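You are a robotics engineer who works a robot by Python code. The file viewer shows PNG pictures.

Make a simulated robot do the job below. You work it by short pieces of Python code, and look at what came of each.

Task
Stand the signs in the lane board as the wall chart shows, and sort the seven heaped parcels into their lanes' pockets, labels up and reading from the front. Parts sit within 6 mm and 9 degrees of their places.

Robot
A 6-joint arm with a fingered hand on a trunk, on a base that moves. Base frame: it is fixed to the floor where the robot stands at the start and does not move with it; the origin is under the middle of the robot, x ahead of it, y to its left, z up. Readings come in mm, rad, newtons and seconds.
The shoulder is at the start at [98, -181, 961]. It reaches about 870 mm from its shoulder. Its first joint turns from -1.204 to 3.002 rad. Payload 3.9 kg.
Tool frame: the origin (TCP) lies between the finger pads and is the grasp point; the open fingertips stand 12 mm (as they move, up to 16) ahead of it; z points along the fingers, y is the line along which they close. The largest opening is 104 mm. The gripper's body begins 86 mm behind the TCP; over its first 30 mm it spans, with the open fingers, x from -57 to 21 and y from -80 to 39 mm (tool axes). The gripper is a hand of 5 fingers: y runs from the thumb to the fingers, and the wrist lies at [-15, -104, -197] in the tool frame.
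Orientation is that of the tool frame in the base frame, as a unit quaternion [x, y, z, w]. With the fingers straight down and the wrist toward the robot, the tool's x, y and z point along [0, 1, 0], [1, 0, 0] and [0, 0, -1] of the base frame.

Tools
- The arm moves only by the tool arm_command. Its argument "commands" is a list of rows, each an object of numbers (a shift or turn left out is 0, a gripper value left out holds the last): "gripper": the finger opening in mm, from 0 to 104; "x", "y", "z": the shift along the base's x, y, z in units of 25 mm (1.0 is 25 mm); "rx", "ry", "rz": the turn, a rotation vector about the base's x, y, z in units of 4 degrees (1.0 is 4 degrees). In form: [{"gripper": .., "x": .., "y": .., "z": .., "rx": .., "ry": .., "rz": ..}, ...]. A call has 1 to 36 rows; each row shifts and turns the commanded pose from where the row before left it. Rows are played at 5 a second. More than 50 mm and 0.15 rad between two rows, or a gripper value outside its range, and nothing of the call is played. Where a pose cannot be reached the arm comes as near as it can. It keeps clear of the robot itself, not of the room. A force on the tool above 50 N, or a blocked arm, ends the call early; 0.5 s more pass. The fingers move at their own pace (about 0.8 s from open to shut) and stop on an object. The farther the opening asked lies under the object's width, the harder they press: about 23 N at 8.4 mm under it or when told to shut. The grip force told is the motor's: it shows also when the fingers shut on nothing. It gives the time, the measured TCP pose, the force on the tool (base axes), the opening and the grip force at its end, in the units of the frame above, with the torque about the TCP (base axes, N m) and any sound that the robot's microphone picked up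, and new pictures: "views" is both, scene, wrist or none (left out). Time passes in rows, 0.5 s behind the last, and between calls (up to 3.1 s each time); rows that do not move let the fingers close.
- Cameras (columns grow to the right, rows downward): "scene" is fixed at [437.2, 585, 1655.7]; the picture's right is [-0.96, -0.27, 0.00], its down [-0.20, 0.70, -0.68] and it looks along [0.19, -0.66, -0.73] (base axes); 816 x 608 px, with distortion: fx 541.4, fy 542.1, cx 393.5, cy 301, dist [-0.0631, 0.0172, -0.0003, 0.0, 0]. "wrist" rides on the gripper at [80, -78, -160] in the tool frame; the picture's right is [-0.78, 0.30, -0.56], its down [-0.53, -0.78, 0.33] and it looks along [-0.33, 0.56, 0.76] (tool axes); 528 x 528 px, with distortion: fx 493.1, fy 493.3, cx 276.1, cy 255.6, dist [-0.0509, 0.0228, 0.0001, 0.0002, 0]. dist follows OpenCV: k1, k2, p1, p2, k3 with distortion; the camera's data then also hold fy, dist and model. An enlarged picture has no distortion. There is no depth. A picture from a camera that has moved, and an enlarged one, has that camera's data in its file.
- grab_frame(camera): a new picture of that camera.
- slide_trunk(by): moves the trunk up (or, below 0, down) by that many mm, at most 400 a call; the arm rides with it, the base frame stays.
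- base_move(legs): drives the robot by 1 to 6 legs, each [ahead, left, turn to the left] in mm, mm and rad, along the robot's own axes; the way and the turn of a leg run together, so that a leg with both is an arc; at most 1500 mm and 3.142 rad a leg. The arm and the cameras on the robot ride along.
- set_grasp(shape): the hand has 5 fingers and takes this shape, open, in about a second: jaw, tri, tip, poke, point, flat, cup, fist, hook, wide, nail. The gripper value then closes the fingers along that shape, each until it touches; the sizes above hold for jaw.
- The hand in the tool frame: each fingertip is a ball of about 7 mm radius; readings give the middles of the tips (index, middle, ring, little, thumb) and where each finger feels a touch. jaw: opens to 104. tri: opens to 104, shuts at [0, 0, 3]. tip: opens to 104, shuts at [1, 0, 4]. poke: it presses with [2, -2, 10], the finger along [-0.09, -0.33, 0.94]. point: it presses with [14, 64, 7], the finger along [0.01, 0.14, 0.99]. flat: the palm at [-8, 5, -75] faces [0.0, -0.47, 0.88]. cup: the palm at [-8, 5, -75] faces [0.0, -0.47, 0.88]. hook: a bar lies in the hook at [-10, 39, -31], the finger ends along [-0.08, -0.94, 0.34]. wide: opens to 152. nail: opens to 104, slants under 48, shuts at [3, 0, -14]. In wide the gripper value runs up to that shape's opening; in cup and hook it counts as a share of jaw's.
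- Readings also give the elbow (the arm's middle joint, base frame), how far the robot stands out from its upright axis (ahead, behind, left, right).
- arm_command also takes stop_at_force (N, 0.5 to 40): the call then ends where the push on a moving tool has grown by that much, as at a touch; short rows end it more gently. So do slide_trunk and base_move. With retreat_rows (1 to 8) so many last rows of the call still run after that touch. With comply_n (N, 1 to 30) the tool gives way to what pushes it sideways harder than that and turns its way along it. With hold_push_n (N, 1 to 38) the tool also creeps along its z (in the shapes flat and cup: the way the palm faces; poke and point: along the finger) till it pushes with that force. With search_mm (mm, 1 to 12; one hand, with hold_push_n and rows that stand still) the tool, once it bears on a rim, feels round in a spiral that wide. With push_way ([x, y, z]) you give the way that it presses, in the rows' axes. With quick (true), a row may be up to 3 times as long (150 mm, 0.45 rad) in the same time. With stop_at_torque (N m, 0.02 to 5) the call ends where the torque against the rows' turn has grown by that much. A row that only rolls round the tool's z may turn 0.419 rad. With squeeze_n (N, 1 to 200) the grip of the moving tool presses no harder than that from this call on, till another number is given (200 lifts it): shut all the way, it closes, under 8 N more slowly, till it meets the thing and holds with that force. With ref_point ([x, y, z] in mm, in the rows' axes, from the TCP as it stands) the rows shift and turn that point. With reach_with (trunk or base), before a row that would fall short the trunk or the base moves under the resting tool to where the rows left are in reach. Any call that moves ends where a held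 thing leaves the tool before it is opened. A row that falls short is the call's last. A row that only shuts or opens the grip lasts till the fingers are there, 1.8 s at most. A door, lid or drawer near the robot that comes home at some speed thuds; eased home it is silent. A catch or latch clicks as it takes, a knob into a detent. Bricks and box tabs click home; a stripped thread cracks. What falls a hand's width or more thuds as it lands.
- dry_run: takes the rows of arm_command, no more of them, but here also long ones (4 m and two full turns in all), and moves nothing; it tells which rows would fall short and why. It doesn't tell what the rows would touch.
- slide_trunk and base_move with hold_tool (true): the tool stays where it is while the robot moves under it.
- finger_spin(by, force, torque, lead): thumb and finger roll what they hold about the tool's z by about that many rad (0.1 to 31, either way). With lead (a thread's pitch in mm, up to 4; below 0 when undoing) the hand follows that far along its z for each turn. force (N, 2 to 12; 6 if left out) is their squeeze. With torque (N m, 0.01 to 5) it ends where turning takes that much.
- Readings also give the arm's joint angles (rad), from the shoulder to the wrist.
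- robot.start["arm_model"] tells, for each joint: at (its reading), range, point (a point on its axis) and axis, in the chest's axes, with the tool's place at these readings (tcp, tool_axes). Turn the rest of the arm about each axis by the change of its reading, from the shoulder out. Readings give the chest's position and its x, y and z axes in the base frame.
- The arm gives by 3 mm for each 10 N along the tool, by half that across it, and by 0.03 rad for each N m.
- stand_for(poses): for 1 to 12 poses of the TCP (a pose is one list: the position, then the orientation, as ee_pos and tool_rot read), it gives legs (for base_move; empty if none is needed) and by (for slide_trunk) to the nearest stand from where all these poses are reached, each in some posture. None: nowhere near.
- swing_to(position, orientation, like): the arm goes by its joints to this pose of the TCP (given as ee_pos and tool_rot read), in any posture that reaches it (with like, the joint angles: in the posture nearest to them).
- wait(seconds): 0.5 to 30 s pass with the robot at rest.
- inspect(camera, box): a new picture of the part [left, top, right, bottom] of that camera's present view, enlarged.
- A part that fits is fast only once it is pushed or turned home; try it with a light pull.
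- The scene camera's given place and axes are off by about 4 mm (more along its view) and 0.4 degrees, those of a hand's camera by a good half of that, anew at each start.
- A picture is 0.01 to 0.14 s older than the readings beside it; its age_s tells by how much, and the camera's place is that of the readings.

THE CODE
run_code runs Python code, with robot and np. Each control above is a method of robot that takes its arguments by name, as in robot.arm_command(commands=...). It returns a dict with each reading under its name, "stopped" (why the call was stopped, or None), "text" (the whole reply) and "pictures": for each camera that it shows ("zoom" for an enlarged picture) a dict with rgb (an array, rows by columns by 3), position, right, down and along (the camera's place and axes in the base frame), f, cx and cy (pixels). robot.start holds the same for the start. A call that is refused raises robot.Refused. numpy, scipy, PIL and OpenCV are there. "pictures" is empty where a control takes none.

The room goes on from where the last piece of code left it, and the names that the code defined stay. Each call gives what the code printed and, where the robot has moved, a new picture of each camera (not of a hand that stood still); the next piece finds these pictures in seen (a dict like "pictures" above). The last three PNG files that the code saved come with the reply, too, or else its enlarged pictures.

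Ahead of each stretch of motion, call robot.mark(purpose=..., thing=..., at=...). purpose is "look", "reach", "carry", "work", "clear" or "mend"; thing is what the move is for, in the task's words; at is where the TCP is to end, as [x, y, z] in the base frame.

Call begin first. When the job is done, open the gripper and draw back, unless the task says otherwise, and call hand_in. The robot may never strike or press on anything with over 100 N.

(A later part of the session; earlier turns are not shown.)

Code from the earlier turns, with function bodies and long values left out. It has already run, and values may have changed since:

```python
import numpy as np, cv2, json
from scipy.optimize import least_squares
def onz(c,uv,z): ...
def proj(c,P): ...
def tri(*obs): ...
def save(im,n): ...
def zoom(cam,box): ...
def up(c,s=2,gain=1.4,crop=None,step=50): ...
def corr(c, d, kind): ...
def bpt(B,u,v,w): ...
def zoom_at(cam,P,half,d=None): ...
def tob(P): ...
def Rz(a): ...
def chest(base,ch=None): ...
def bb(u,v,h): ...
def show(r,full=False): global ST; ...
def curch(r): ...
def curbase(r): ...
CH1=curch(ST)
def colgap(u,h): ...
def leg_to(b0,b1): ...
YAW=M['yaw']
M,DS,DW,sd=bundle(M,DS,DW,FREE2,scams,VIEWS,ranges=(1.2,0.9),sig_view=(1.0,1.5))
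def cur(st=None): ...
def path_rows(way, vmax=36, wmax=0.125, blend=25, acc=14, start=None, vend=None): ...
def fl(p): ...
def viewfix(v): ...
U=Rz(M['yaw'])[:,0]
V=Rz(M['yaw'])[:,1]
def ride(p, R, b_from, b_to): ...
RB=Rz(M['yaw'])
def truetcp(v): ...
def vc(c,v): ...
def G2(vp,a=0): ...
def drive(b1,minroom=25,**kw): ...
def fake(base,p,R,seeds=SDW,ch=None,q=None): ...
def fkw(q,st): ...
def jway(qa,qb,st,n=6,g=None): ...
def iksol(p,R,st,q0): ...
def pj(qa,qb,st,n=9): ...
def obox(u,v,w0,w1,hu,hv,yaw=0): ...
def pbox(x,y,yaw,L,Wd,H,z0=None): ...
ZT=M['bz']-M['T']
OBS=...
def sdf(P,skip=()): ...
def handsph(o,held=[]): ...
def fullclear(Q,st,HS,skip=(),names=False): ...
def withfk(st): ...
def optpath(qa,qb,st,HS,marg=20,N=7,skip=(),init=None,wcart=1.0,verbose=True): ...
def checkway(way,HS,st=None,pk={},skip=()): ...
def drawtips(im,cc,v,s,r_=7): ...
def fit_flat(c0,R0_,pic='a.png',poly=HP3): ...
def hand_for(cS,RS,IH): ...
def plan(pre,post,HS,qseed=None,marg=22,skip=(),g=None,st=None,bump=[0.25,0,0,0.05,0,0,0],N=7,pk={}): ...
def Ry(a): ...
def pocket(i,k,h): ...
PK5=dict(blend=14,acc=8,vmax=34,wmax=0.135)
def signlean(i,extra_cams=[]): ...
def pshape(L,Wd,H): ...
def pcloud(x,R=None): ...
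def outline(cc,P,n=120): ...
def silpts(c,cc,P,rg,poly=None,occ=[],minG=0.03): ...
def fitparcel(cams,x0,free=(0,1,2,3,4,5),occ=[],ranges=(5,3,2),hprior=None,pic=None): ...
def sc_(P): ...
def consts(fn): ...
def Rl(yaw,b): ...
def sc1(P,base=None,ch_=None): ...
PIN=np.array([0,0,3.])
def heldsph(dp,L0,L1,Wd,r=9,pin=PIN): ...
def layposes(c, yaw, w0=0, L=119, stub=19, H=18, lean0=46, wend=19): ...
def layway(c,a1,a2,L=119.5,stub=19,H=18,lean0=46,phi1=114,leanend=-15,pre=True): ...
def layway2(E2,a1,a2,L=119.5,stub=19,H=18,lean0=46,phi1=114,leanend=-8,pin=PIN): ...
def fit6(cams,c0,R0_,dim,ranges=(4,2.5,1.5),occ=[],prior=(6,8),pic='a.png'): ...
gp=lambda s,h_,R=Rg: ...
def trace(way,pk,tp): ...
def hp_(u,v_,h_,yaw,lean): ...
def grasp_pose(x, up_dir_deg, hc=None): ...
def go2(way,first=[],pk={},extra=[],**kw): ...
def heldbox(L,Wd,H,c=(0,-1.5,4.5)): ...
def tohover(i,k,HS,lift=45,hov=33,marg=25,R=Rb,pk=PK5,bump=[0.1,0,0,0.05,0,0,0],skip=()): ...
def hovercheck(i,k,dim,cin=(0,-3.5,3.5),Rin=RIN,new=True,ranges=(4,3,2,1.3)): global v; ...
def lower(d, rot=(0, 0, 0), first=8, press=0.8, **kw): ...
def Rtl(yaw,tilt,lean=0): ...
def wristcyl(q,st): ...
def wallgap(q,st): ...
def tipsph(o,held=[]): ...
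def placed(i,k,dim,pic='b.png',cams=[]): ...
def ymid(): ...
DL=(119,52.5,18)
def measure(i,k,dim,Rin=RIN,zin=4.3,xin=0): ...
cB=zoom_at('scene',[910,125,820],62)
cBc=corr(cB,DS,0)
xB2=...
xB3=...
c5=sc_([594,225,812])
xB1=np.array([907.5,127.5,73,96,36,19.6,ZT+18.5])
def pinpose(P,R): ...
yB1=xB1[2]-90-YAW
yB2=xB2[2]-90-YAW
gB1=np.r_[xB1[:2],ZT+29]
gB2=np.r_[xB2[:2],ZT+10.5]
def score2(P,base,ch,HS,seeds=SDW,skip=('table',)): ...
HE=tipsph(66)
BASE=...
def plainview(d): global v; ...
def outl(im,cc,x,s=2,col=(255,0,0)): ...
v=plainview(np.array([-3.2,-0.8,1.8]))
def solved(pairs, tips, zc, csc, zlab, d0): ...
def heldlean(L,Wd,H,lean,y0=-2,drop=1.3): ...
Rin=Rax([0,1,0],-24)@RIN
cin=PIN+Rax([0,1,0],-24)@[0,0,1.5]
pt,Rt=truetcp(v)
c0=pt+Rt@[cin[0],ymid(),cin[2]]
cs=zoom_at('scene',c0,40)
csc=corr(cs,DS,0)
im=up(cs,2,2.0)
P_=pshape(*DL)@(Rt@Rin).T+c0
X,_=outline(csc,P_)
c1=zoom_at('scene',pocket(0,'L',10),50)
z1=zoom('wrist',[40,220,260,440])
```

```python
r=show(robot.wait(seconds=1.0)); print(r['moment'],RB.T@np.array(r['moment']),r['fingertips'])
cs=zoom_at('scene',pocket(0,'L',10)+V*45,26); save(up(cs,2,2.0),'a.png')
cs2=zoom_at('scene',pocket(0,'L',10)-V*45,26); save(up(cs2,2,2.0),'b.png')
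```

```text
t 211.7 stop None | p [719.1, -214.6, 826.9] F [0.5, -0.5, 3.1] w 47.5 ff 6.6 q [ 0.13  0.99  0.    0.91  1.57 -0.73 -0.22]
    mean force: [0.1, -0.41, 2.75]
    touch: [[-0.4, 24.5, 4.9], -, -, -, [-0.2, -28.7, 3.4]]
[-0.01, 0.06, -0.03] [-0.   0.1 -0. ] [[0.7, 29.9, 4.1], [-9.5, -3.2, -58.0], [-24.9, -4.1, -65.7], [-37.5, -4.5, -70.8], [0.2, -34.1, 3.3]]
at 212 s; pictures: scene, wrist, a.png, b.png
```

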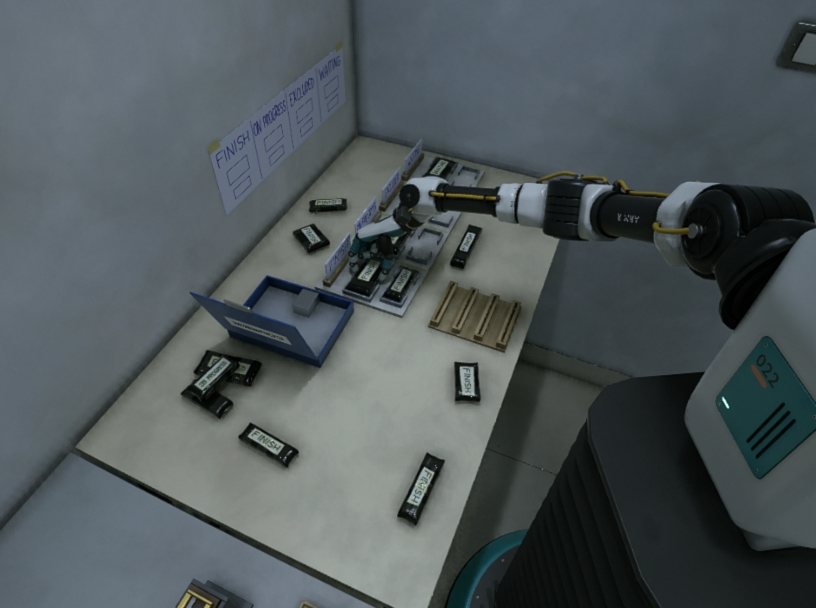

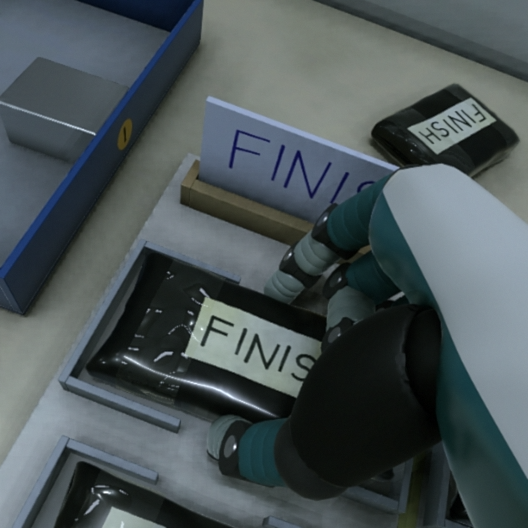

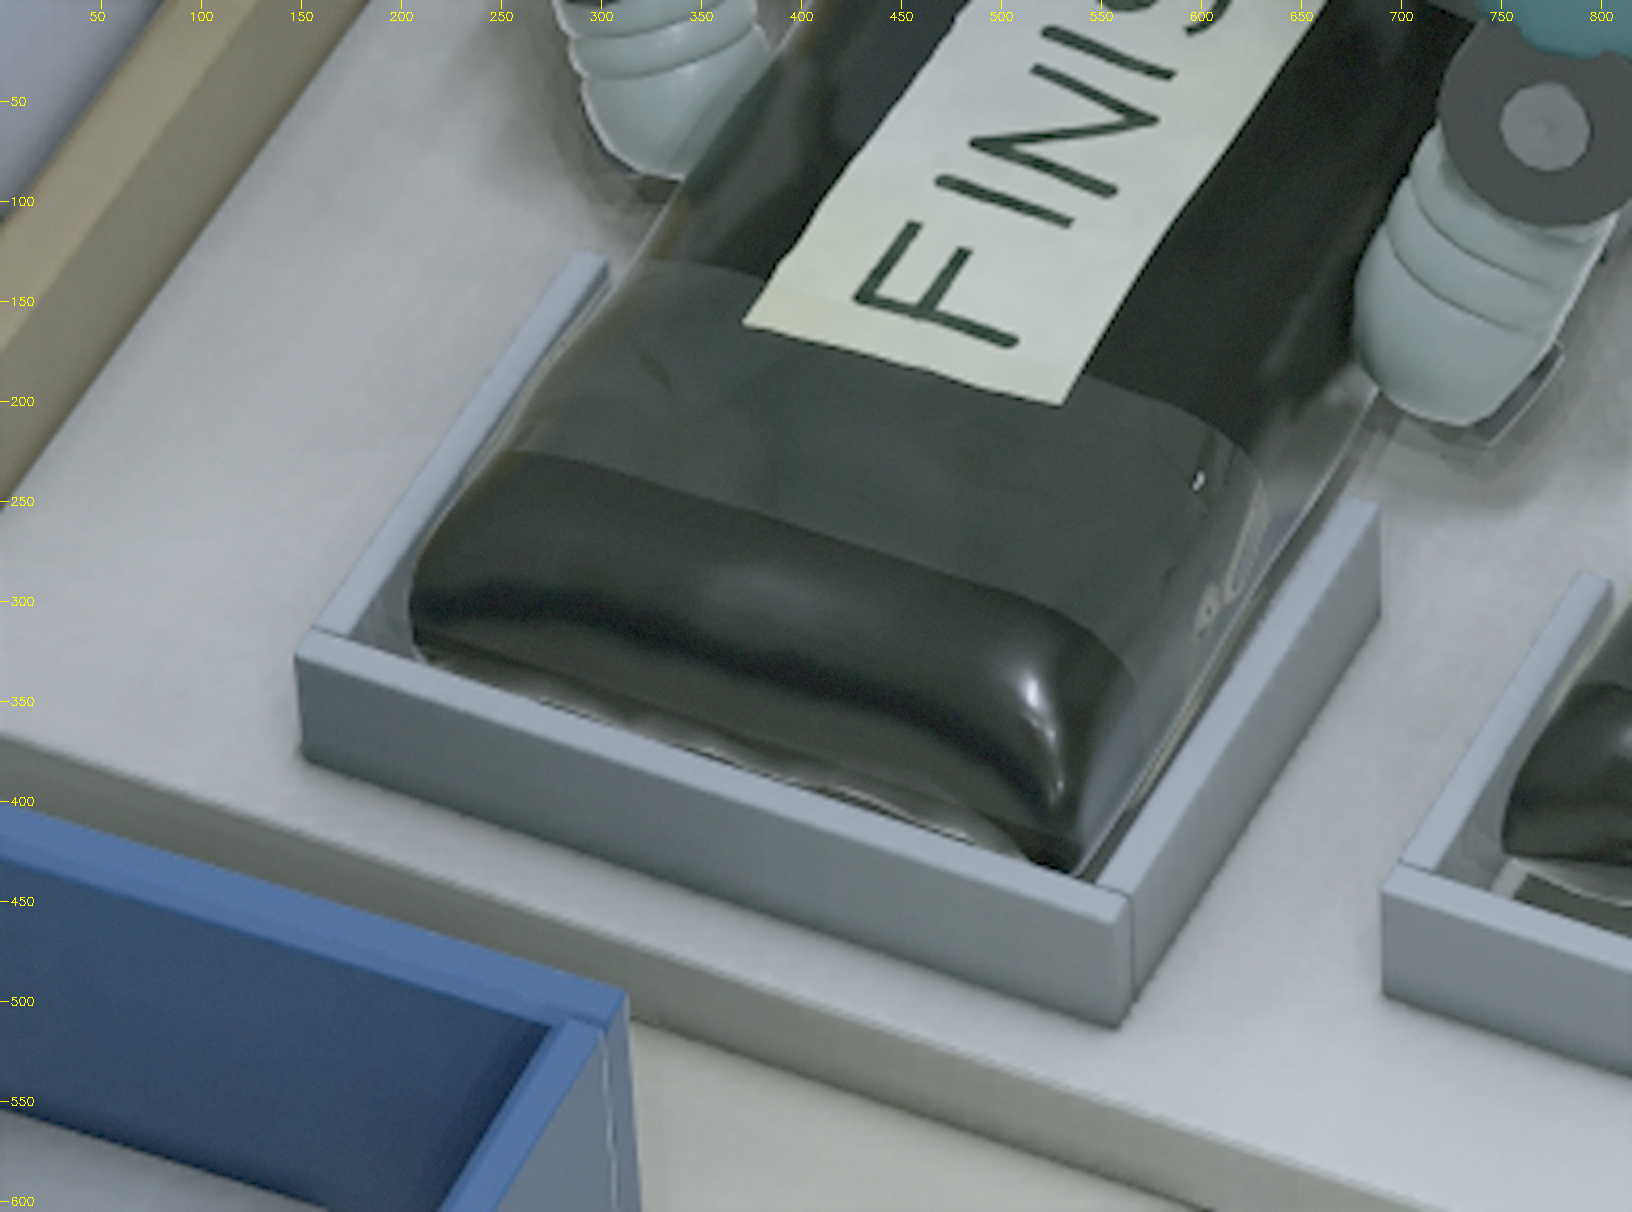

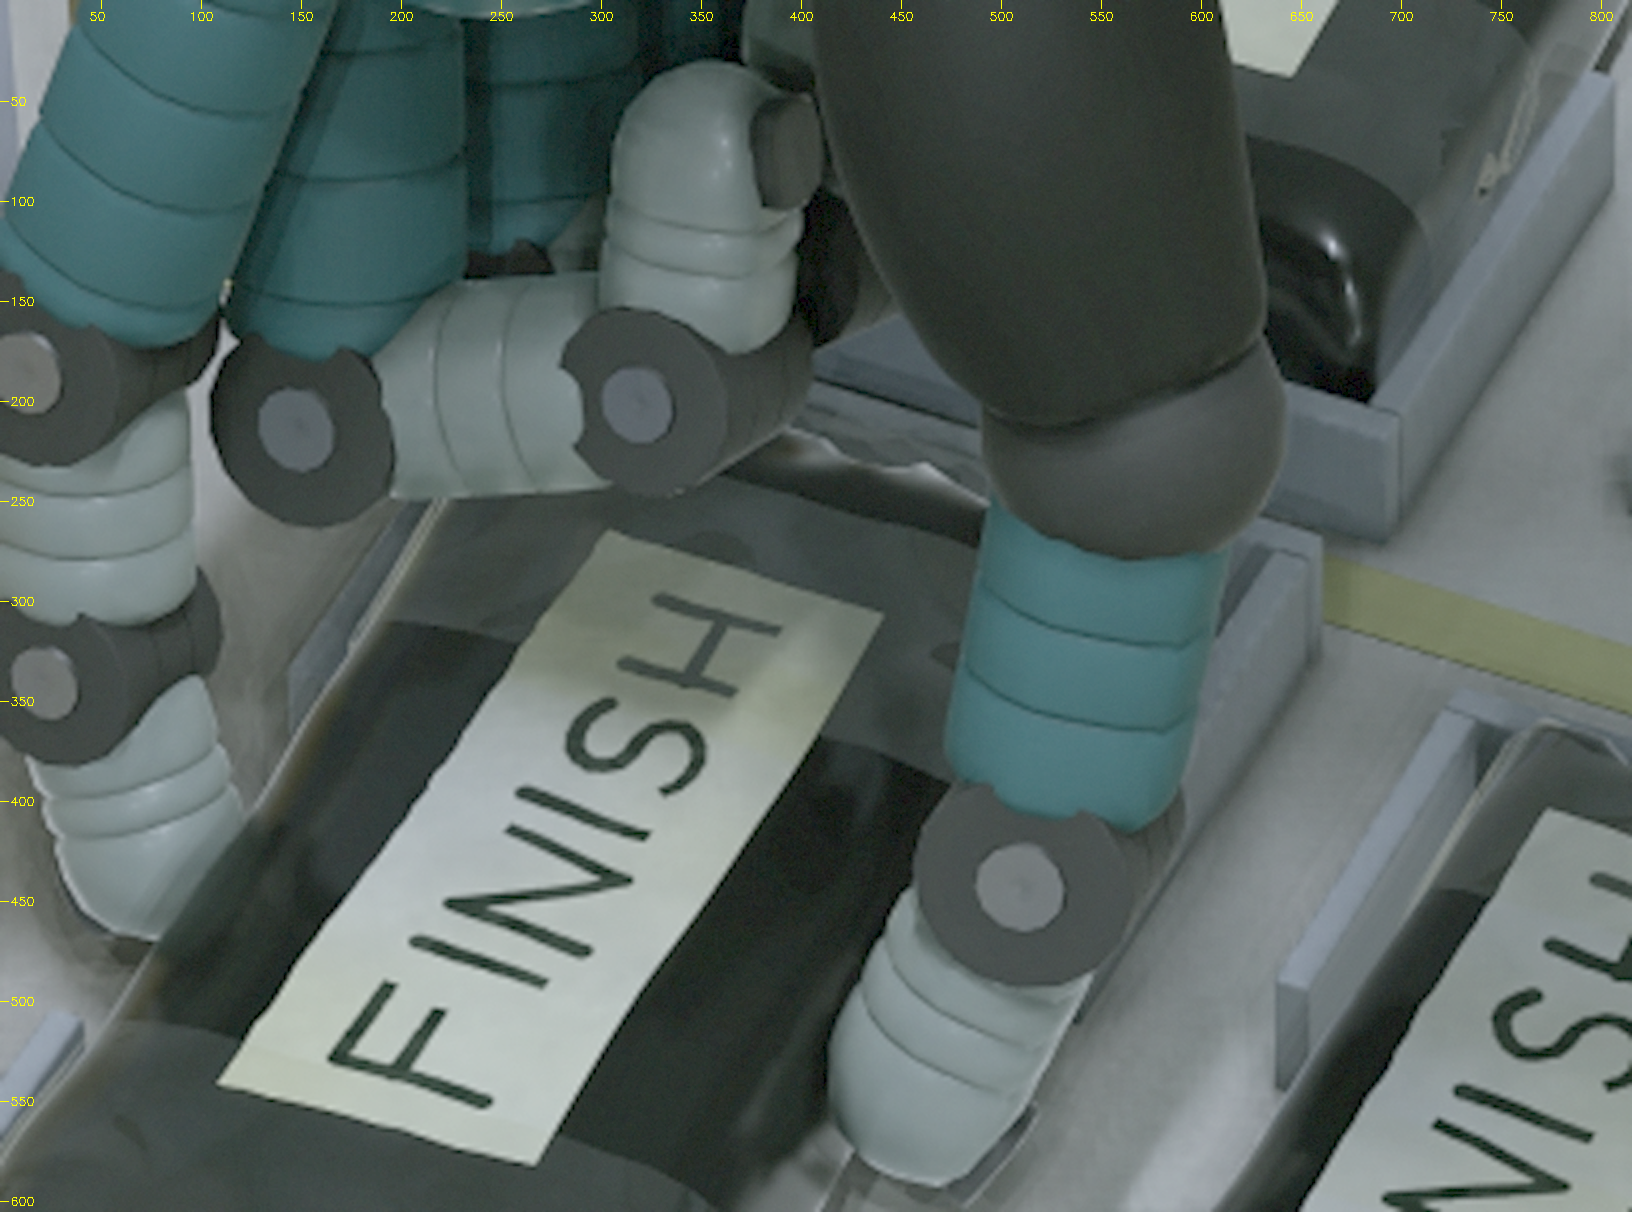

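```python
OBS['pk0L']=obox(M['uL'],216,0,18,27,60)
OBS['B1']=pbox(*xB1); OBS['B2']=pbox(*xB2[:6]); OBS['B3']=pbox(*xB3[:6])
for bs in[(-565,520,38),(-565,520,42),(-565,510,45),(-575,530,42),(-585,545,42)]:
    P_=[pinpose(gB1+[0,0,z_],Rl(yB1,l)) for l in(10,16) for z_ in(0,45)]+[pinpose(gB2+[0,0,z_]+V*z_*.6,Rl(yB2,l)) for l in(-20,-28) for z_ in(0,40)]
    s,q,dd=score2(P_,bb(*bs),CH1,HE); print(bs,round(colgap(bs[0],bs[2])),round(np.hypot(bs[0]+320,bs[1]-705)-284),s.round(),q[2].round(1),dd[2].round(),q[6].round(1))
```

```text
(-565, 520, 38) 34 23 [ 32.  16.  24.  24. -10.  14.   6.  15.] [ 0.8  0.1  0.   0.5 -0.6 -1.1  0.9] [85. 40. 24.] [ 0.7  0.1  0.   0.6 -0.8 -1.2  2.4]
(-565, 520, 42) 34 23 [32. 16. 40. 24.  5. 14.  6. 15.] [ 0.7  0.2  0.   0.7 -0.6 -1.1  0.9] [82. 40. 54.] [ 0.6  0.1  0.   0.7 -0.7 -1.3  2.4]
(-565, 510, 45) 33 29 [30. 16. 40. 24.  5. 14.  6. 15.] [ 0.7  0.2  0.   0.7 -0.5 -1.2  0.9] [84. 40. 64.] [ 0.6  0.2  0.   0.7 -0.7 -1.3  2.4]
(-575, 530, 42) 44 25 [32. 16. 40. 24.  5. 14.  6. 15.] [ 0.7  0.2  0.   0.6 -0.6 -1.1  0.9] [90. 40. 46.] [ 0.6  0.2  0.   0.7 -0.7 -1.3  2.4]
(-585, 545, 42) 54 26 [32. 16. 40. 24.  5. 14.  6. 15.] [ 0.8  0.2  0.   0.6 -0.5 -1.1  0.9] [97. 40. 41.] [ 0.6  0.2  0.   0.6 -0.7 -1.3  2.4]
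at 212 s; pictures: none, as the robot has not moved
```

```python
def checkride(b1,HS,st=None,q=None,skip=('table',)):
    st=st or ST; b0=curbase(st); leg=leg_to(b0,b1); ch=curch(st); q=np.array(st['joint angles'] if q is None else q,float)[None]; best=(1e9,); lg=1e9; cg=1e9
    for s in np.linspace(0,1,21):
        th=leg[2]*s; Vm=np.array([[np.sin(th),-(1-np.cos(th))],[1-np.cos(th),np.sin(th)]])/leg[2] if abs(leg[2])>1e-3 else np.eye(2)*s
        d=Rz(b0[2])[:2,:2]@Vm@leg[:2]; b=(b0[0]+d[0],b0[1]+d[1],b0[2]+np.degrees(th)); pc,Rc=chest(b,ch); u_,v_=tob([b[0],b[1],0])[:2]
        s2={'robot x, y, heading':[b[0],b[1],np.radians(b[2])],'chest position':list(pc),'chest axes':Rc.T.tolist()}
        o=fullclear(q,s2,HS,skip,True); best=min(best,(o[0],o[1],o[2],round(s,2))); lg=min(lg,np.hypot(u_+320,v_-705)-284); cg=min(cg,colgap(u_,b[2]-YAW))
    print('ride: clear %.0f to %s (sphere %d) at %.2f'%best,'leg %.0f column %.0f'%(lg,cg)); return best[0],lg,cg
b4=bb(-580,535,44); RB1=Rl(yB1,18)
pr,Rr=ride(bpt(M,-5,606,88),Rl(yB1+4,14),b4,curbase(ST)); print(tob(pr))
p,R=cur(); HE=tipsph(66)
way=plan([(p+[0,0,46],R,66)],[(pr,Rr,56)],HE,marg=30,pk=PK5,bump=[0.1,0,0,0,0,0,0],g=56,skip=('pk0L',)); Q=checkway(way,HE,pk=PK5,skip=('table','pk0L','board')); trace(way,PK5,PIN); print(Q[-1].round(2))
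checkride(b4,HE,q=Q[-1])
```

```text
[-78.6 509.5  88. ]
opt cost 42.0 min clear mid 29 self -22 len 416 [[-14.0, 283.0, 63.0], [-14.0, 363.0, 63.0], [-28.0, 427.0, 69.0], [-89.0, 462.0, 49.0], [-122.0, 489.0, 41.0]]
check: rows 20 ikerr 0.0 dq 0.31 margin 0.42 min clear -8 to board (sphere 1, halfrow 0) self -22
check: rows 20 ikerr 0.0 dq 0.31 margin 0.42 min clear 9 to sign0 (sphere 3, halfrow 2) self -22
[ 12. 219.  24.] [ 12. 220.  21.] 66.0
[ 12. 219.  40.] [ 12. 220.  37.] 66.0
[ 10. 225.  61.] [ 10. 227.  58.] 56.0
[ -1. 254.  63.] [ -1. 256.  60.] 56.0
[-13. 286.  63.] [-13. 287.  61.] 56.0
[-13. 319.  64.] [-13. 321.  62.] 56.0
[-14. 352.  64.] [-14. 354.  62.] 56.0
[-16. 386.  65.] [-16. 388.  62.] 56.0
[-26. 418.  67.] [-26. 420.  65.] 56.0
[-51. 434.  64.] [-51. 436.  62.] 56.0
[-77. 452.  55.] [-78. 454.  52.] 56.0
[-103.  472.   46.] [-103.  474.   43.] 56.0
[-116.  484.   40.] [-116.  485.   37.] 56.0
[-119.  487.   39.] [-119.  488.   37.] 56.0
[-113.  488.   44.] [-113.  488.   41.] 56.0
[-97. 488.  50.] [-98. 488.  47.] 56.0
[-87. 492.  61.] [-87. 492.  58.] 56.0
[-83. 501.  75.] [-83. 500.  72.] 56.0
[-80. 507.  84.] [-80. 506.  81.] 56.0
[-79. 510.  88.] [-79. 509.  85.] 56.0
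[ 0.3  0.   0.   1.6 -0.6 -1.6  0.7]
ride: clear 0 to lid (sphere 9) at 0.55 leg 27 column 49
at 212 s; pictures: none, as the robot has not moved
```

```python
pr,Rr=ride(bpt(M,115,612,212),Rl(yB1,8),b4,curbase(ST)); print(tob(pr))
way=[(p+[0,0,60],R,66),(pr,Rr,56)]
Q=checkway(way,HE,pk=PK5,skip=('table','pk0L','board','sign0')); trace(way,PK5,PIN); print(Q[::4].round(2))
checkway(way,HE,pk=PK5,skip=[k for k in OBS if k!='sign0'])
checkride(b4,HE,q=Q[-1])
```

```text
[ 38.8 484.1 212. ]
check: rows 14 ikerr 0.0 dq 0.38 margin 0.31 min clear 10 to pk0S (sphere 13, halfrow 0) self 97
[ 12. 219.  24.] [ 12. 220.  21.] 66.0
[ 12. 219.  40.] [ 12. 220.  37.] 66.0
[ 12. 219.  63.] [ 12. 220.  60.] 66.0
[ 14. 238.  86.] [ 14. 239.  83.] 56.0
[ 17. 267. 101.] [ 17. 268.  98.] 56.0
[ 20. 297. 116.] [ 20. 297. 113.] 56.0
[ 23. 326. 131.] [ 23. 327. 128.] 56.0
[ 26. 356. 146.] [ 26. 356. 143.] 56.0
[ 29. 385. 161.] [ 29. 385. 158.] 56.0
[ 32. 415. 176.] [ 32. 415. 173.] 56.0
[ 35. 442. 191.] [ 35. 442. 188.] 56.0
[ 37. 463. 201.] [ 37. 463. 198.] 56.0
[ 38. 477. 208.] [ 38. 477. 205.] 56.0
[ 39. 484. 212.] [ 39. 484. 209.] 56.0
[[ 0.1  1.   0.   0.9  1.6 -0.7 -0.2]
 [ 0.1  1.1  0.   1.   1.6 -0.7 -0.1]
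 [-0.1  1.2  0.   1.3  1.5 -0.6  0.3]
 [-0.1  1.1  0.   1.6  0.9 -0.8  0.8]
 [ 0.2  0.8  0.   1.6  0.5 -1.3  0.8]
 [ 0.4  0.5  0.   1.6  0.1 -1.6  0.7]
 [ 0.6  0.3  0.   1.5 -0.2 -1.7  0.7]
 [ 0.7  0.2  0.   1.4 -0.4 -1.7  0.6]]
check: rows 14 ikerr 0.0 dq 0.38 margin 0.31 min clear 9 to sign0 (sphere 3, halfrow 2) self 97
ride: clear 30 to lid (sphere 1) at 0.20 leg 27 column 49
at 212 s; pictures: none, as the robot has not moved
```

```python
robot.mark(purpose='reach',thing='ON PROGRESS small parcel',at=fl(gB1))
r=go2(way,first=[dict(gripper=66)],pk=dict(PK5,vmax=30))
ims=placed(0,'L',DL); save(ims[0],'a.png')
c,lg,cg=checkride(b4,HE)
if r and not r['stopped'] and c>22:
    r=drive(b4,minroom=-100); BASE+=1; print(tob(cur()[0]))
```

```text
sim: n 16 err 0.0 margin 0.32 self 96 room 50 dq 0.31 q [ 0.69  0.24  0.    1.38 -0.36 -1.68  0.64]
t 216.4 stop None | p [784.5, 44.9, 1022.3] F [0.1, 0.4, 0.3] w 56.9 ff 0.1 q [ 0.69  0.24  0.    1.4  -0.35 -1.69  0.64]
    joints allow a turn about the tool's z of: [1.222, -2.094]
lane 0 L du,dv [ 1.3 -2.8] yaw -0.6 0.48 84
ride: clear 29 to lid (sphere 1) at 0.20 leg 27 column 49
drive: room 108 column 49
t 221.1 stop stopped in leg 1: the robot was blocked (the scanner: something stands in the base's way); the commanded pose is now the measured one | p [871.1, 146.5, 1022.3] F [-0.1, 0.9, -0.3] w 56.9 ff 0.0 q [ 0.69  0.24  0.    1.4  -0.35 -1.69  0.64]
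    stops so far: 1
    stopped in leg 1: the robot was blocked (the scanner: something stands in the base's way); the commanded pose is now the measured one
base at [-582.8  539.3] 42.5
[110.8 598.1 211.4]
at 221 s; pictures: scene, wrist, a.png
```

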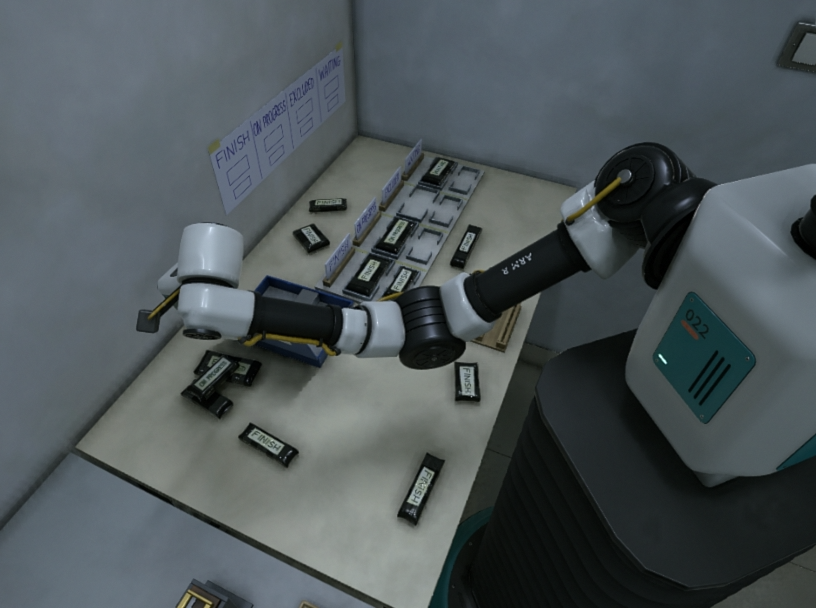

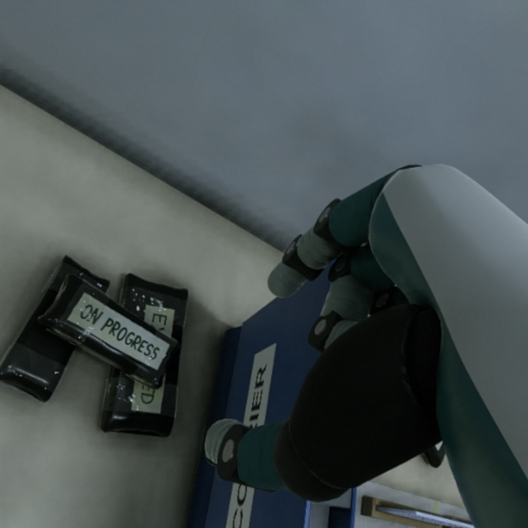

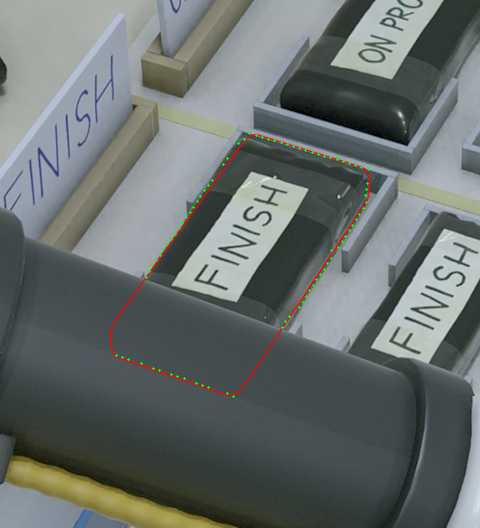

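```python
v=plainview(np.array([-3.2,-2,1.5]))
zB=zoom('wrist',[0,240,210,450]); zBc=vc(zB,v); vB=v
im=up(zB,2,2.0)
for x_,col in((xB1,(255,0,0)),(xB2,(0,255,0)),(xB3,(0,255,255))): outl(im,zBc,x_,2,col)
save(im,'a.png'); im=up(cB,2,2.0)
for x_,col in((xB1,(255,0,0)),(xB2,(0,255,0)),(xB3,(0,255,255))): outl(im,cBc,x_,2,col)
save(im,'b.png')
```

```text
at 221 s; pictures: a.png, b.png
```

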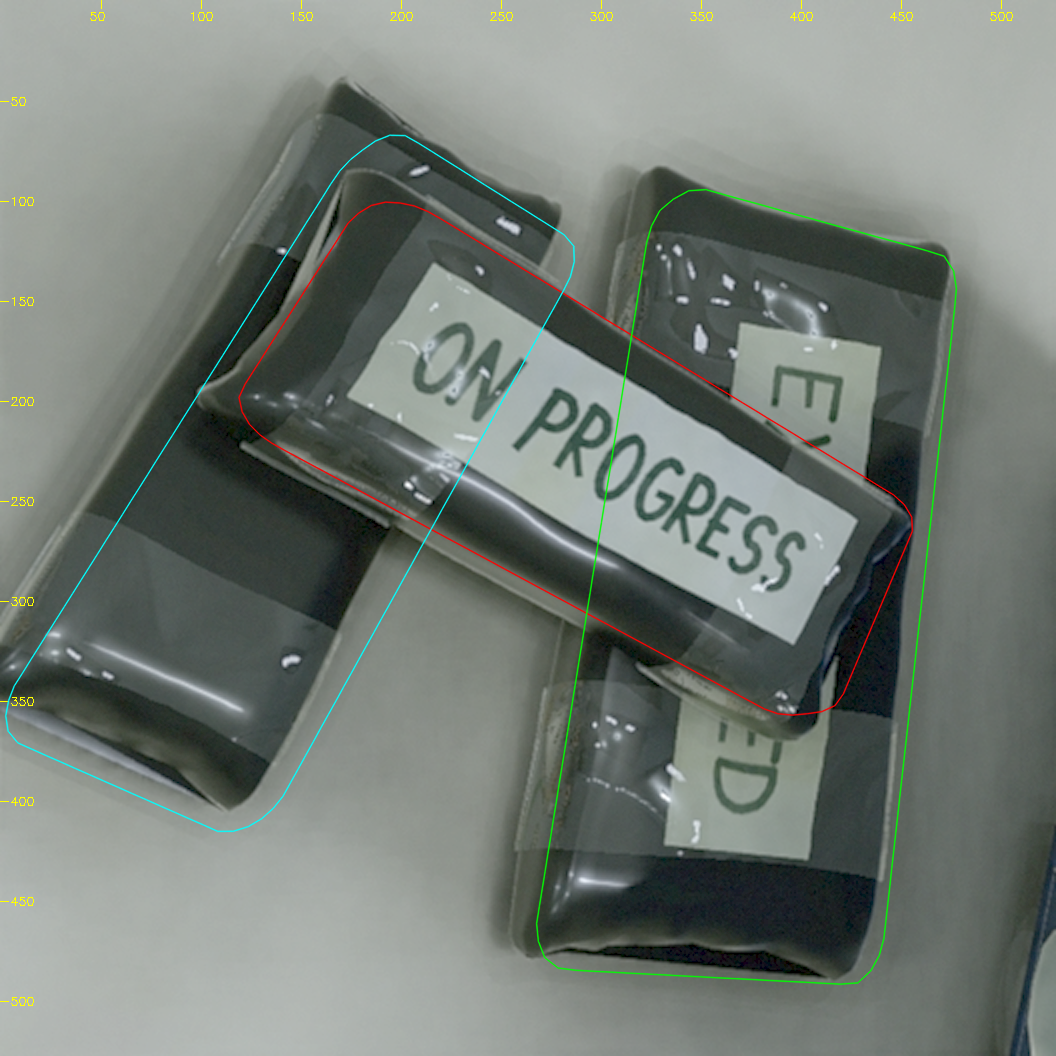

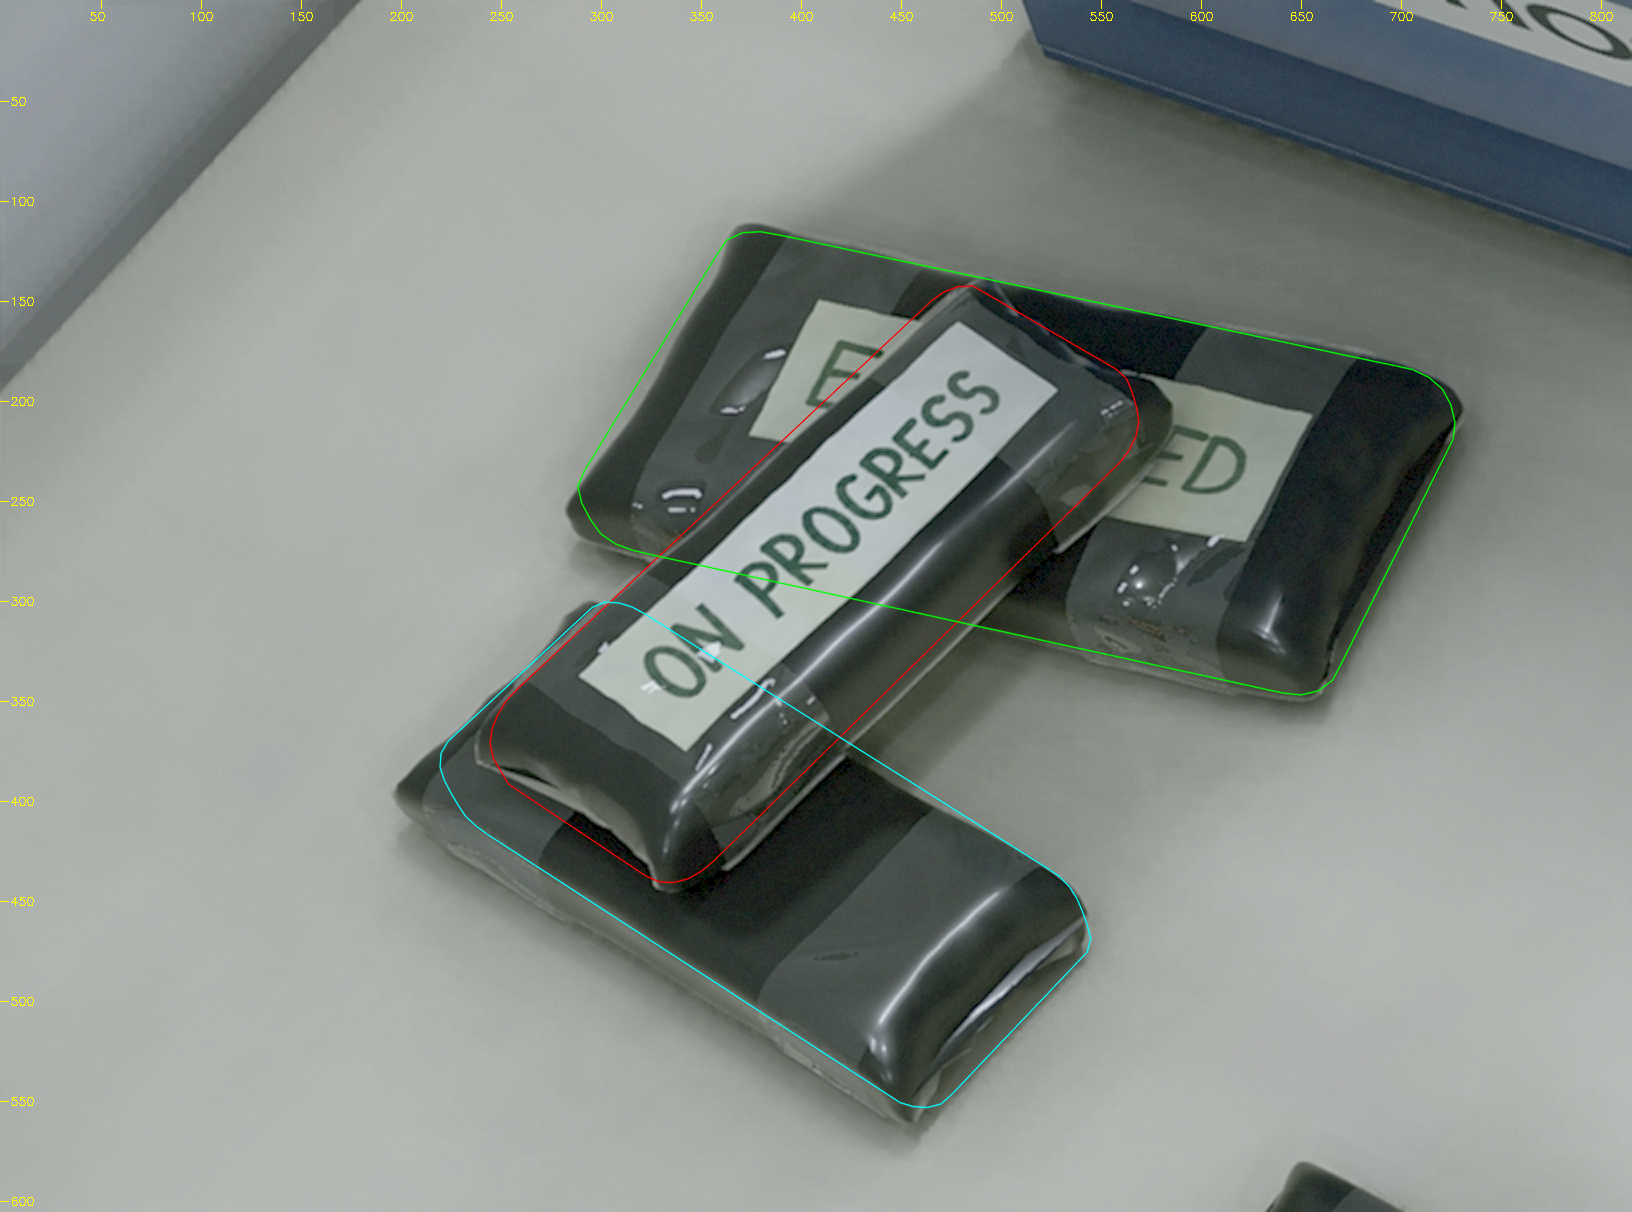

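```python
prE=[((440,173),(409,150)),((369,161),(374,217)),((404,429),(656,207)),((332,422),(621,270))]
prO=[((216,131),(289,338)),((428,260),(479,161)),((397,322),(528,194)),((173,198),(343,375))]
def f(y):
    v['d'][:3]=y[:3]; cw=vc(zB,v); e=[]
    for a,b in prE: e+=list((proj(cw,onz(cBc,b,ZT+18+y[3]))-a)*0.33/0.4)
    for (a,b),k in zip(prO,(-1,1,1,-1)): e+=list((proj(cw,onz(cBc,b,ZT+38+y[4]+k*y[5]))-a)*0.33/0.4)
    return np.r_[e,(y[:3]-[-3.2,-2,1.5])/3,y[3]/0.6,y[4]/2,y[5]/2]
s=least_squares(f,np.r_[-3.2,-2,1.5,0,0,0]); f(s.x); print(s.x.round(1),np.abs(s.fun).max().round(1)); zBc=vc(zB,v)
E={'B1':[((173,88),(238,375)),((100,198),(332,442)),((400,365),(585,208)),((453,262),(490,142))],
   'B3':[((172,40),(198,398)),((278,105),(295,302)),((115,402),(542,462))],
   'B2':[((325,85),(284,257)),((472,124),(372,113)),((420,486),(730,203)),((260,474),(657,345))]}
for k,L in E.items():
    P_=[]
    for a,b in L: X,e=tri((zBc,a),(cBc,b)); P_.append(X); print(k,X.round(1),e)
    P_=np.array(P_); print('  centre',(P_.mean(0) if len(P_)==4 else (P_[0]+P_[2])/2).round(1))
LO=np.array([tri((zBc,a),(cBc,b))[0] for a,b in prO]); print(LO.round(1))
x,res_,n,im2=fitparcel([(cB,cBc,None),(zB,zBc,None)],xB2,free=(0,1,2),ranges=(4,3,2),hprior=18,occ=[pcloud(xB1)]); print(x,res_,n); xB2=x
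x,res_,n,im3=fitparcel([(cB,cBc,None),(zB,zBc,None)],xB3+[2,2,0,0,0,0,0],free=(0,1,2),ranges=(4,3,2),hprior=19.6,occ=[pcloud(xB1)]); print(x,res_,n); xB3=x
save(np.vstack([np.hstack(im2),np.hstack(im3)]),'a.png')
```

```text
[-4.  -6.  -0.2  0.1 -0.3  0.3] 1.3
B1 [936.9 169.5 836.1] [0.0, 0.0]
B1 [904.5 178.9 829.6] [0.1, 0.1]
B1 [875.6  83.8 824.9] [0.8, 0.8]
B1 [906.6  77.7 837.7] [0.6, 0.6]
  centre [905.9 127.5 832.1]
B3 [960.2 165.8 809.1] [0.2, 0.2]
B3 [948.  131.4 813.2] [0.3, 0.3]
B3 [856.7 156.9 806.7] [0.5, 0.5]
  centre [908.5 161.3 807.9]
B2 [958.5 118.4 814.2] [0.1, 0.1]
B2 [961.3  62.4 811.7] [0.4, 0.4]
B2 [842.7  62.  809.5] [0.1, 0.1]
B2 [841.8 113.5 808.7] [0.3, 0.3]
  centre [901.1  89.1 811. ]
[[926.9 156.9 840.3]
 [904.8  87.  840.4]
 [885.   94.6 841.4]
 [906.2 164.  840.5]]
[900.4  90.    1.6 119.   52.5  18.  803. ] 0.41 196
[904.3 161.8 -16.3  96.   36.   19.6 803. ] 0.47 189
at 221 s; pictures: a.png
```

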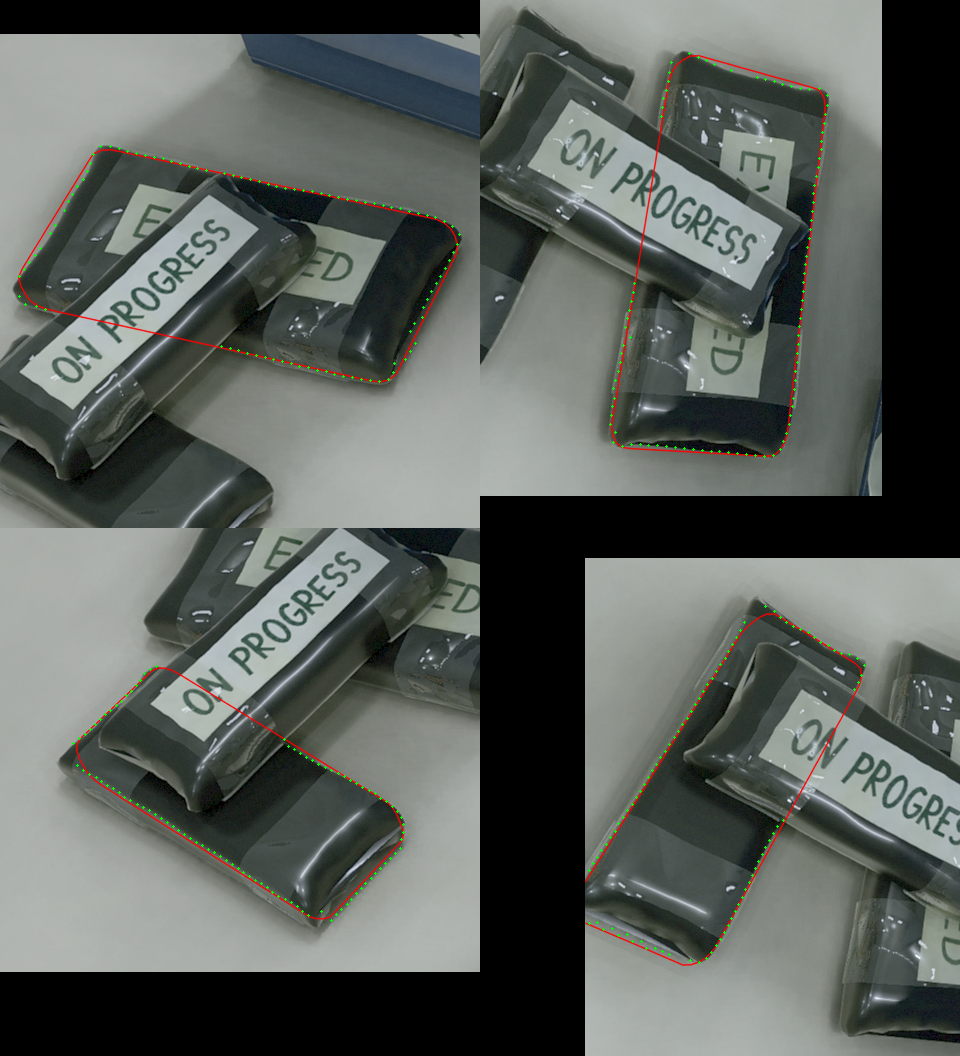

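```python
xB1=np.array([905.9,127.3,72.6,96,36,19.6,821]); yB1=xB1[2]-90-YAW; RB1=Rl(yB1,16); gB1=np.r_[xB1[:2],832.0]
OBS['B1']=pbox(*xB1); OBS['B2']=pbox(*xB2[:6]); OBS['B3']=pbox(*xB3[:6])
FB=viewfix(v); G=gB1-RB1@PIN+FB
p,R=cur(); way=[(G+[0,0,110]+V*26-U*12,Rl(yB1,16),56),(G+[0,0,30]+V*4,RB1,56)]
def checkfix(way,HS,fx,pk=PK5,skip=('table',)):
    st=dict(ST); st['robot x, y, heading']=list(np.array(ST['robot x, y, heading'])-[fx[0],fx[1],0]); st['chest position']=list(np.array(ST['chest position'])-[fx[0],fx[1],0]); st['ee_pos']=list(np.array(ST['ee_pos'])-fx)
    return checkway([(w[0]-fx,)+tuple(w[1:]) for w in way],HS,st=st,pk=pk,skip=skip)
Q=checkfix(way,tipsph(56),FB,skip=('table','B1')); print(Q[-1].round(2))
def go3(way,first=[],pk={},extra=[],**kw):
    rows=first+path_rows(way,**pk)+extra; d=robot.dry_run(commands=rows[:36])['text'].split('\n')[0]
    if 'would fall short' in d or len(rows)>36: print('NOT RUN:',d,len(rows)); return None
    return show(robot.arm_command(commands=rows,**kw))
trace(way,PK5,PIN)
```

```text
check: rows 9 ikerr 0.0 dq 0.16 margin 0.31 min clear 31 to lid (sphere 9, halfrow 14) self 90
[ 0.8  0.2  0.   0.7 -0.5 -1.2  0.8]
[113. 600. 205.] [113. 599. 202.] 56.0
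[118. 603. 192.] [118. 602. 190.] 56.0
[125. 608. 174.] [125. 607. 171.] 56.0
[134. 614. 148.] [134. 613. 145.] 56.0
[141. 614. 120.] [141. 613. 117.] 56.0
[145. 606.  94.] [145. 606.  91.] 56.0
[148. 601.  74.] [148. 600.  71.] 56.0
[150. 597.  61.] [150. 596.  58.] 56.0
[151. 595.  54.] [151. 595.  51.] 56.0
at 221 s; pictures: none, as the robot has not moved
```

```python
r=go3(way,pk=dict(PK5,vmax=28))
v=plainview(-FB); zc=zoom('wrist',[60,190,380,510]); cs=zoom_at('scene',gB1+[0,0,15],50); csc=corr(cs,DS,0)
im=drawtips(outl(up(zc,2,1.8),vc(zc,v),xB1),vc(zc,v),v,2)
for P_ in LO: cv2.circle(im,tuple(((proj(vc(zc,v),P_)+.25)*2).astype(int)),4,(0,255,0),1)
save(im,'a.png'); save(drawtips(outl(up(cs,1,1.8),csc,xB1,1),csc,v,1),'b.png')
```

```text
t 223.3 stop None | p [912.0, 137.0, 864.7] F [-0.1, -0.5, -0.4] w 56.9 ff 0.1 q [ 0.76  0.2   0.    0.71 -0.52 -1.2   0.82]
    joints allow a turn about the tool's z of: [0.349, -1.396]
    stops so far: 1
at 223 s; pictures: scene, wrist, a.png, b.png
```

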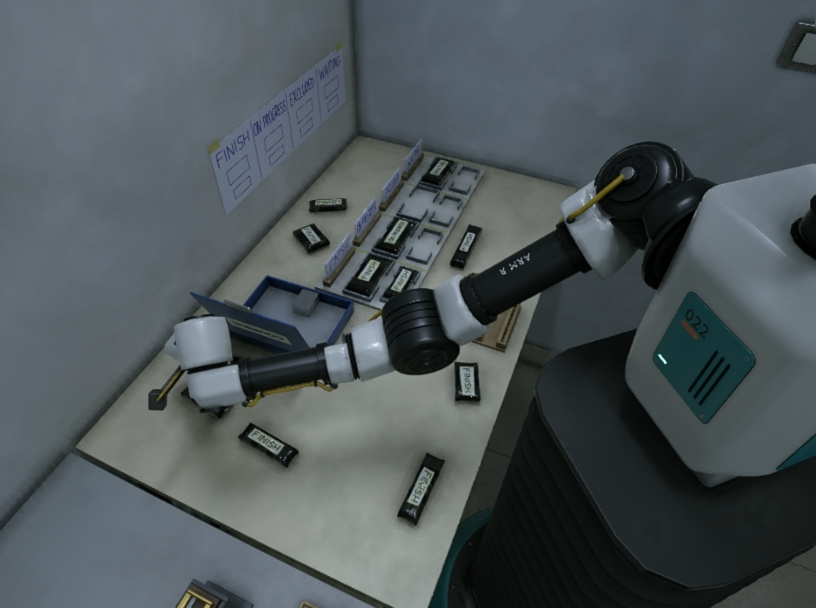

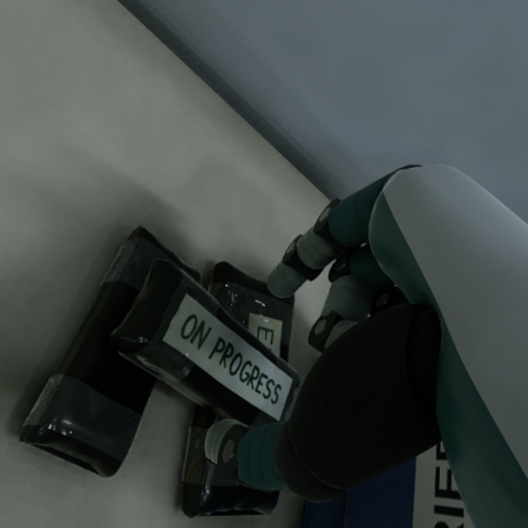

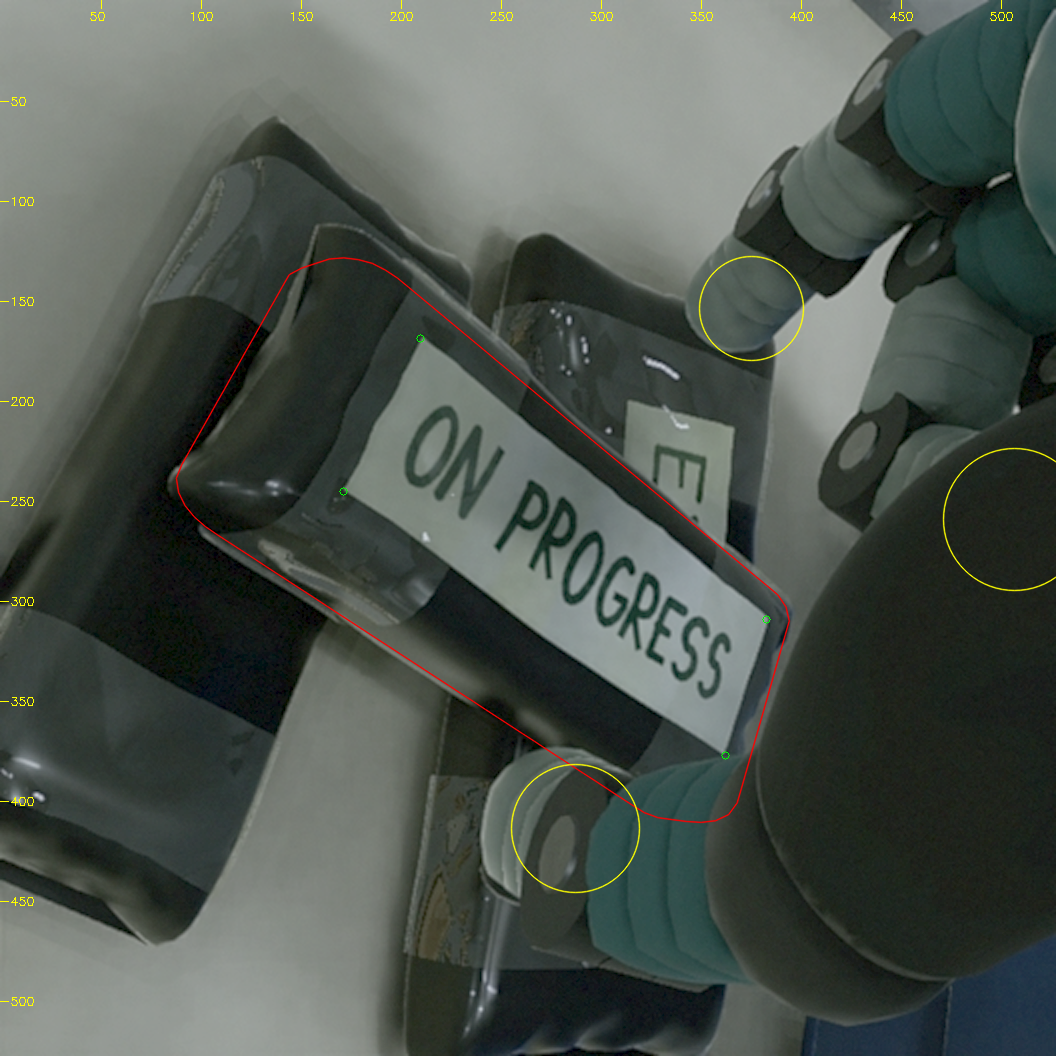

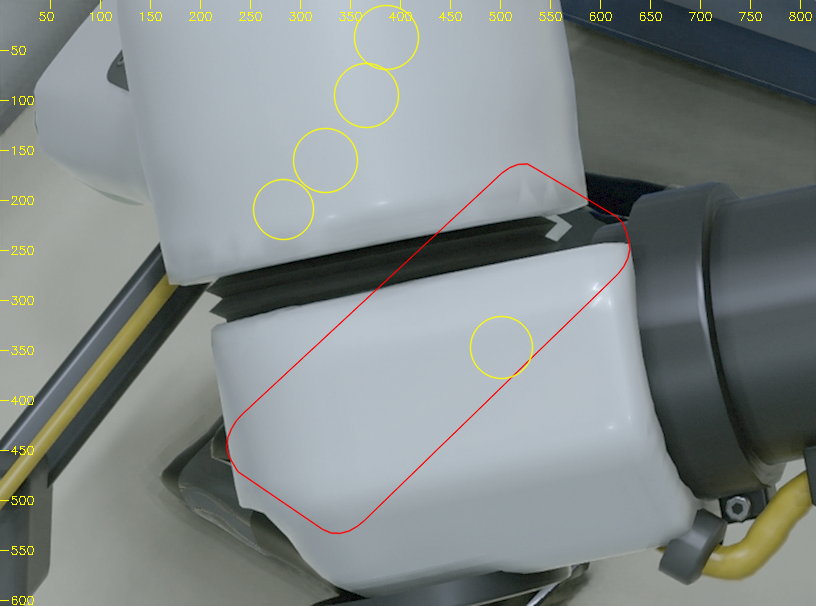

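```python
r=go3([(G+[0,0,-0.3],RB1,53)],pk=dict(acc=7,vmax=20,vend=4),extra=[dict(gripper=0),{}],squeeze_n=6); print(r['fingertips'],G)
```

```text
t 227.0 stop None | p [909.4, 135.2, 836.1] F [-0.1, -1.5, 0.9] w 31.8 ff 6.0 q [ 0.76  0.19  0.    0.6  -0.55 -1.1   0.88]
    mean force: [0.07, -0.14, 0.01]
    touch: [[-0.2, 17.8, 4.6], -, -, -, [-0.1, -19.5, 3.1]]
    joints allow a turn about the tool's z of: [0.175, -1.222]
    stops so far: 1
[[-0.5, 22.2, 4.5], [-8.4, -3.0, -57.9], [-24.9, -4.9, -64.8], [-36.9, -5.4, -70.3], [-0.4, -26.6, 2.5]] [910.1 134.1 835.1]
at 227 s; pictures: scene, wrist
```

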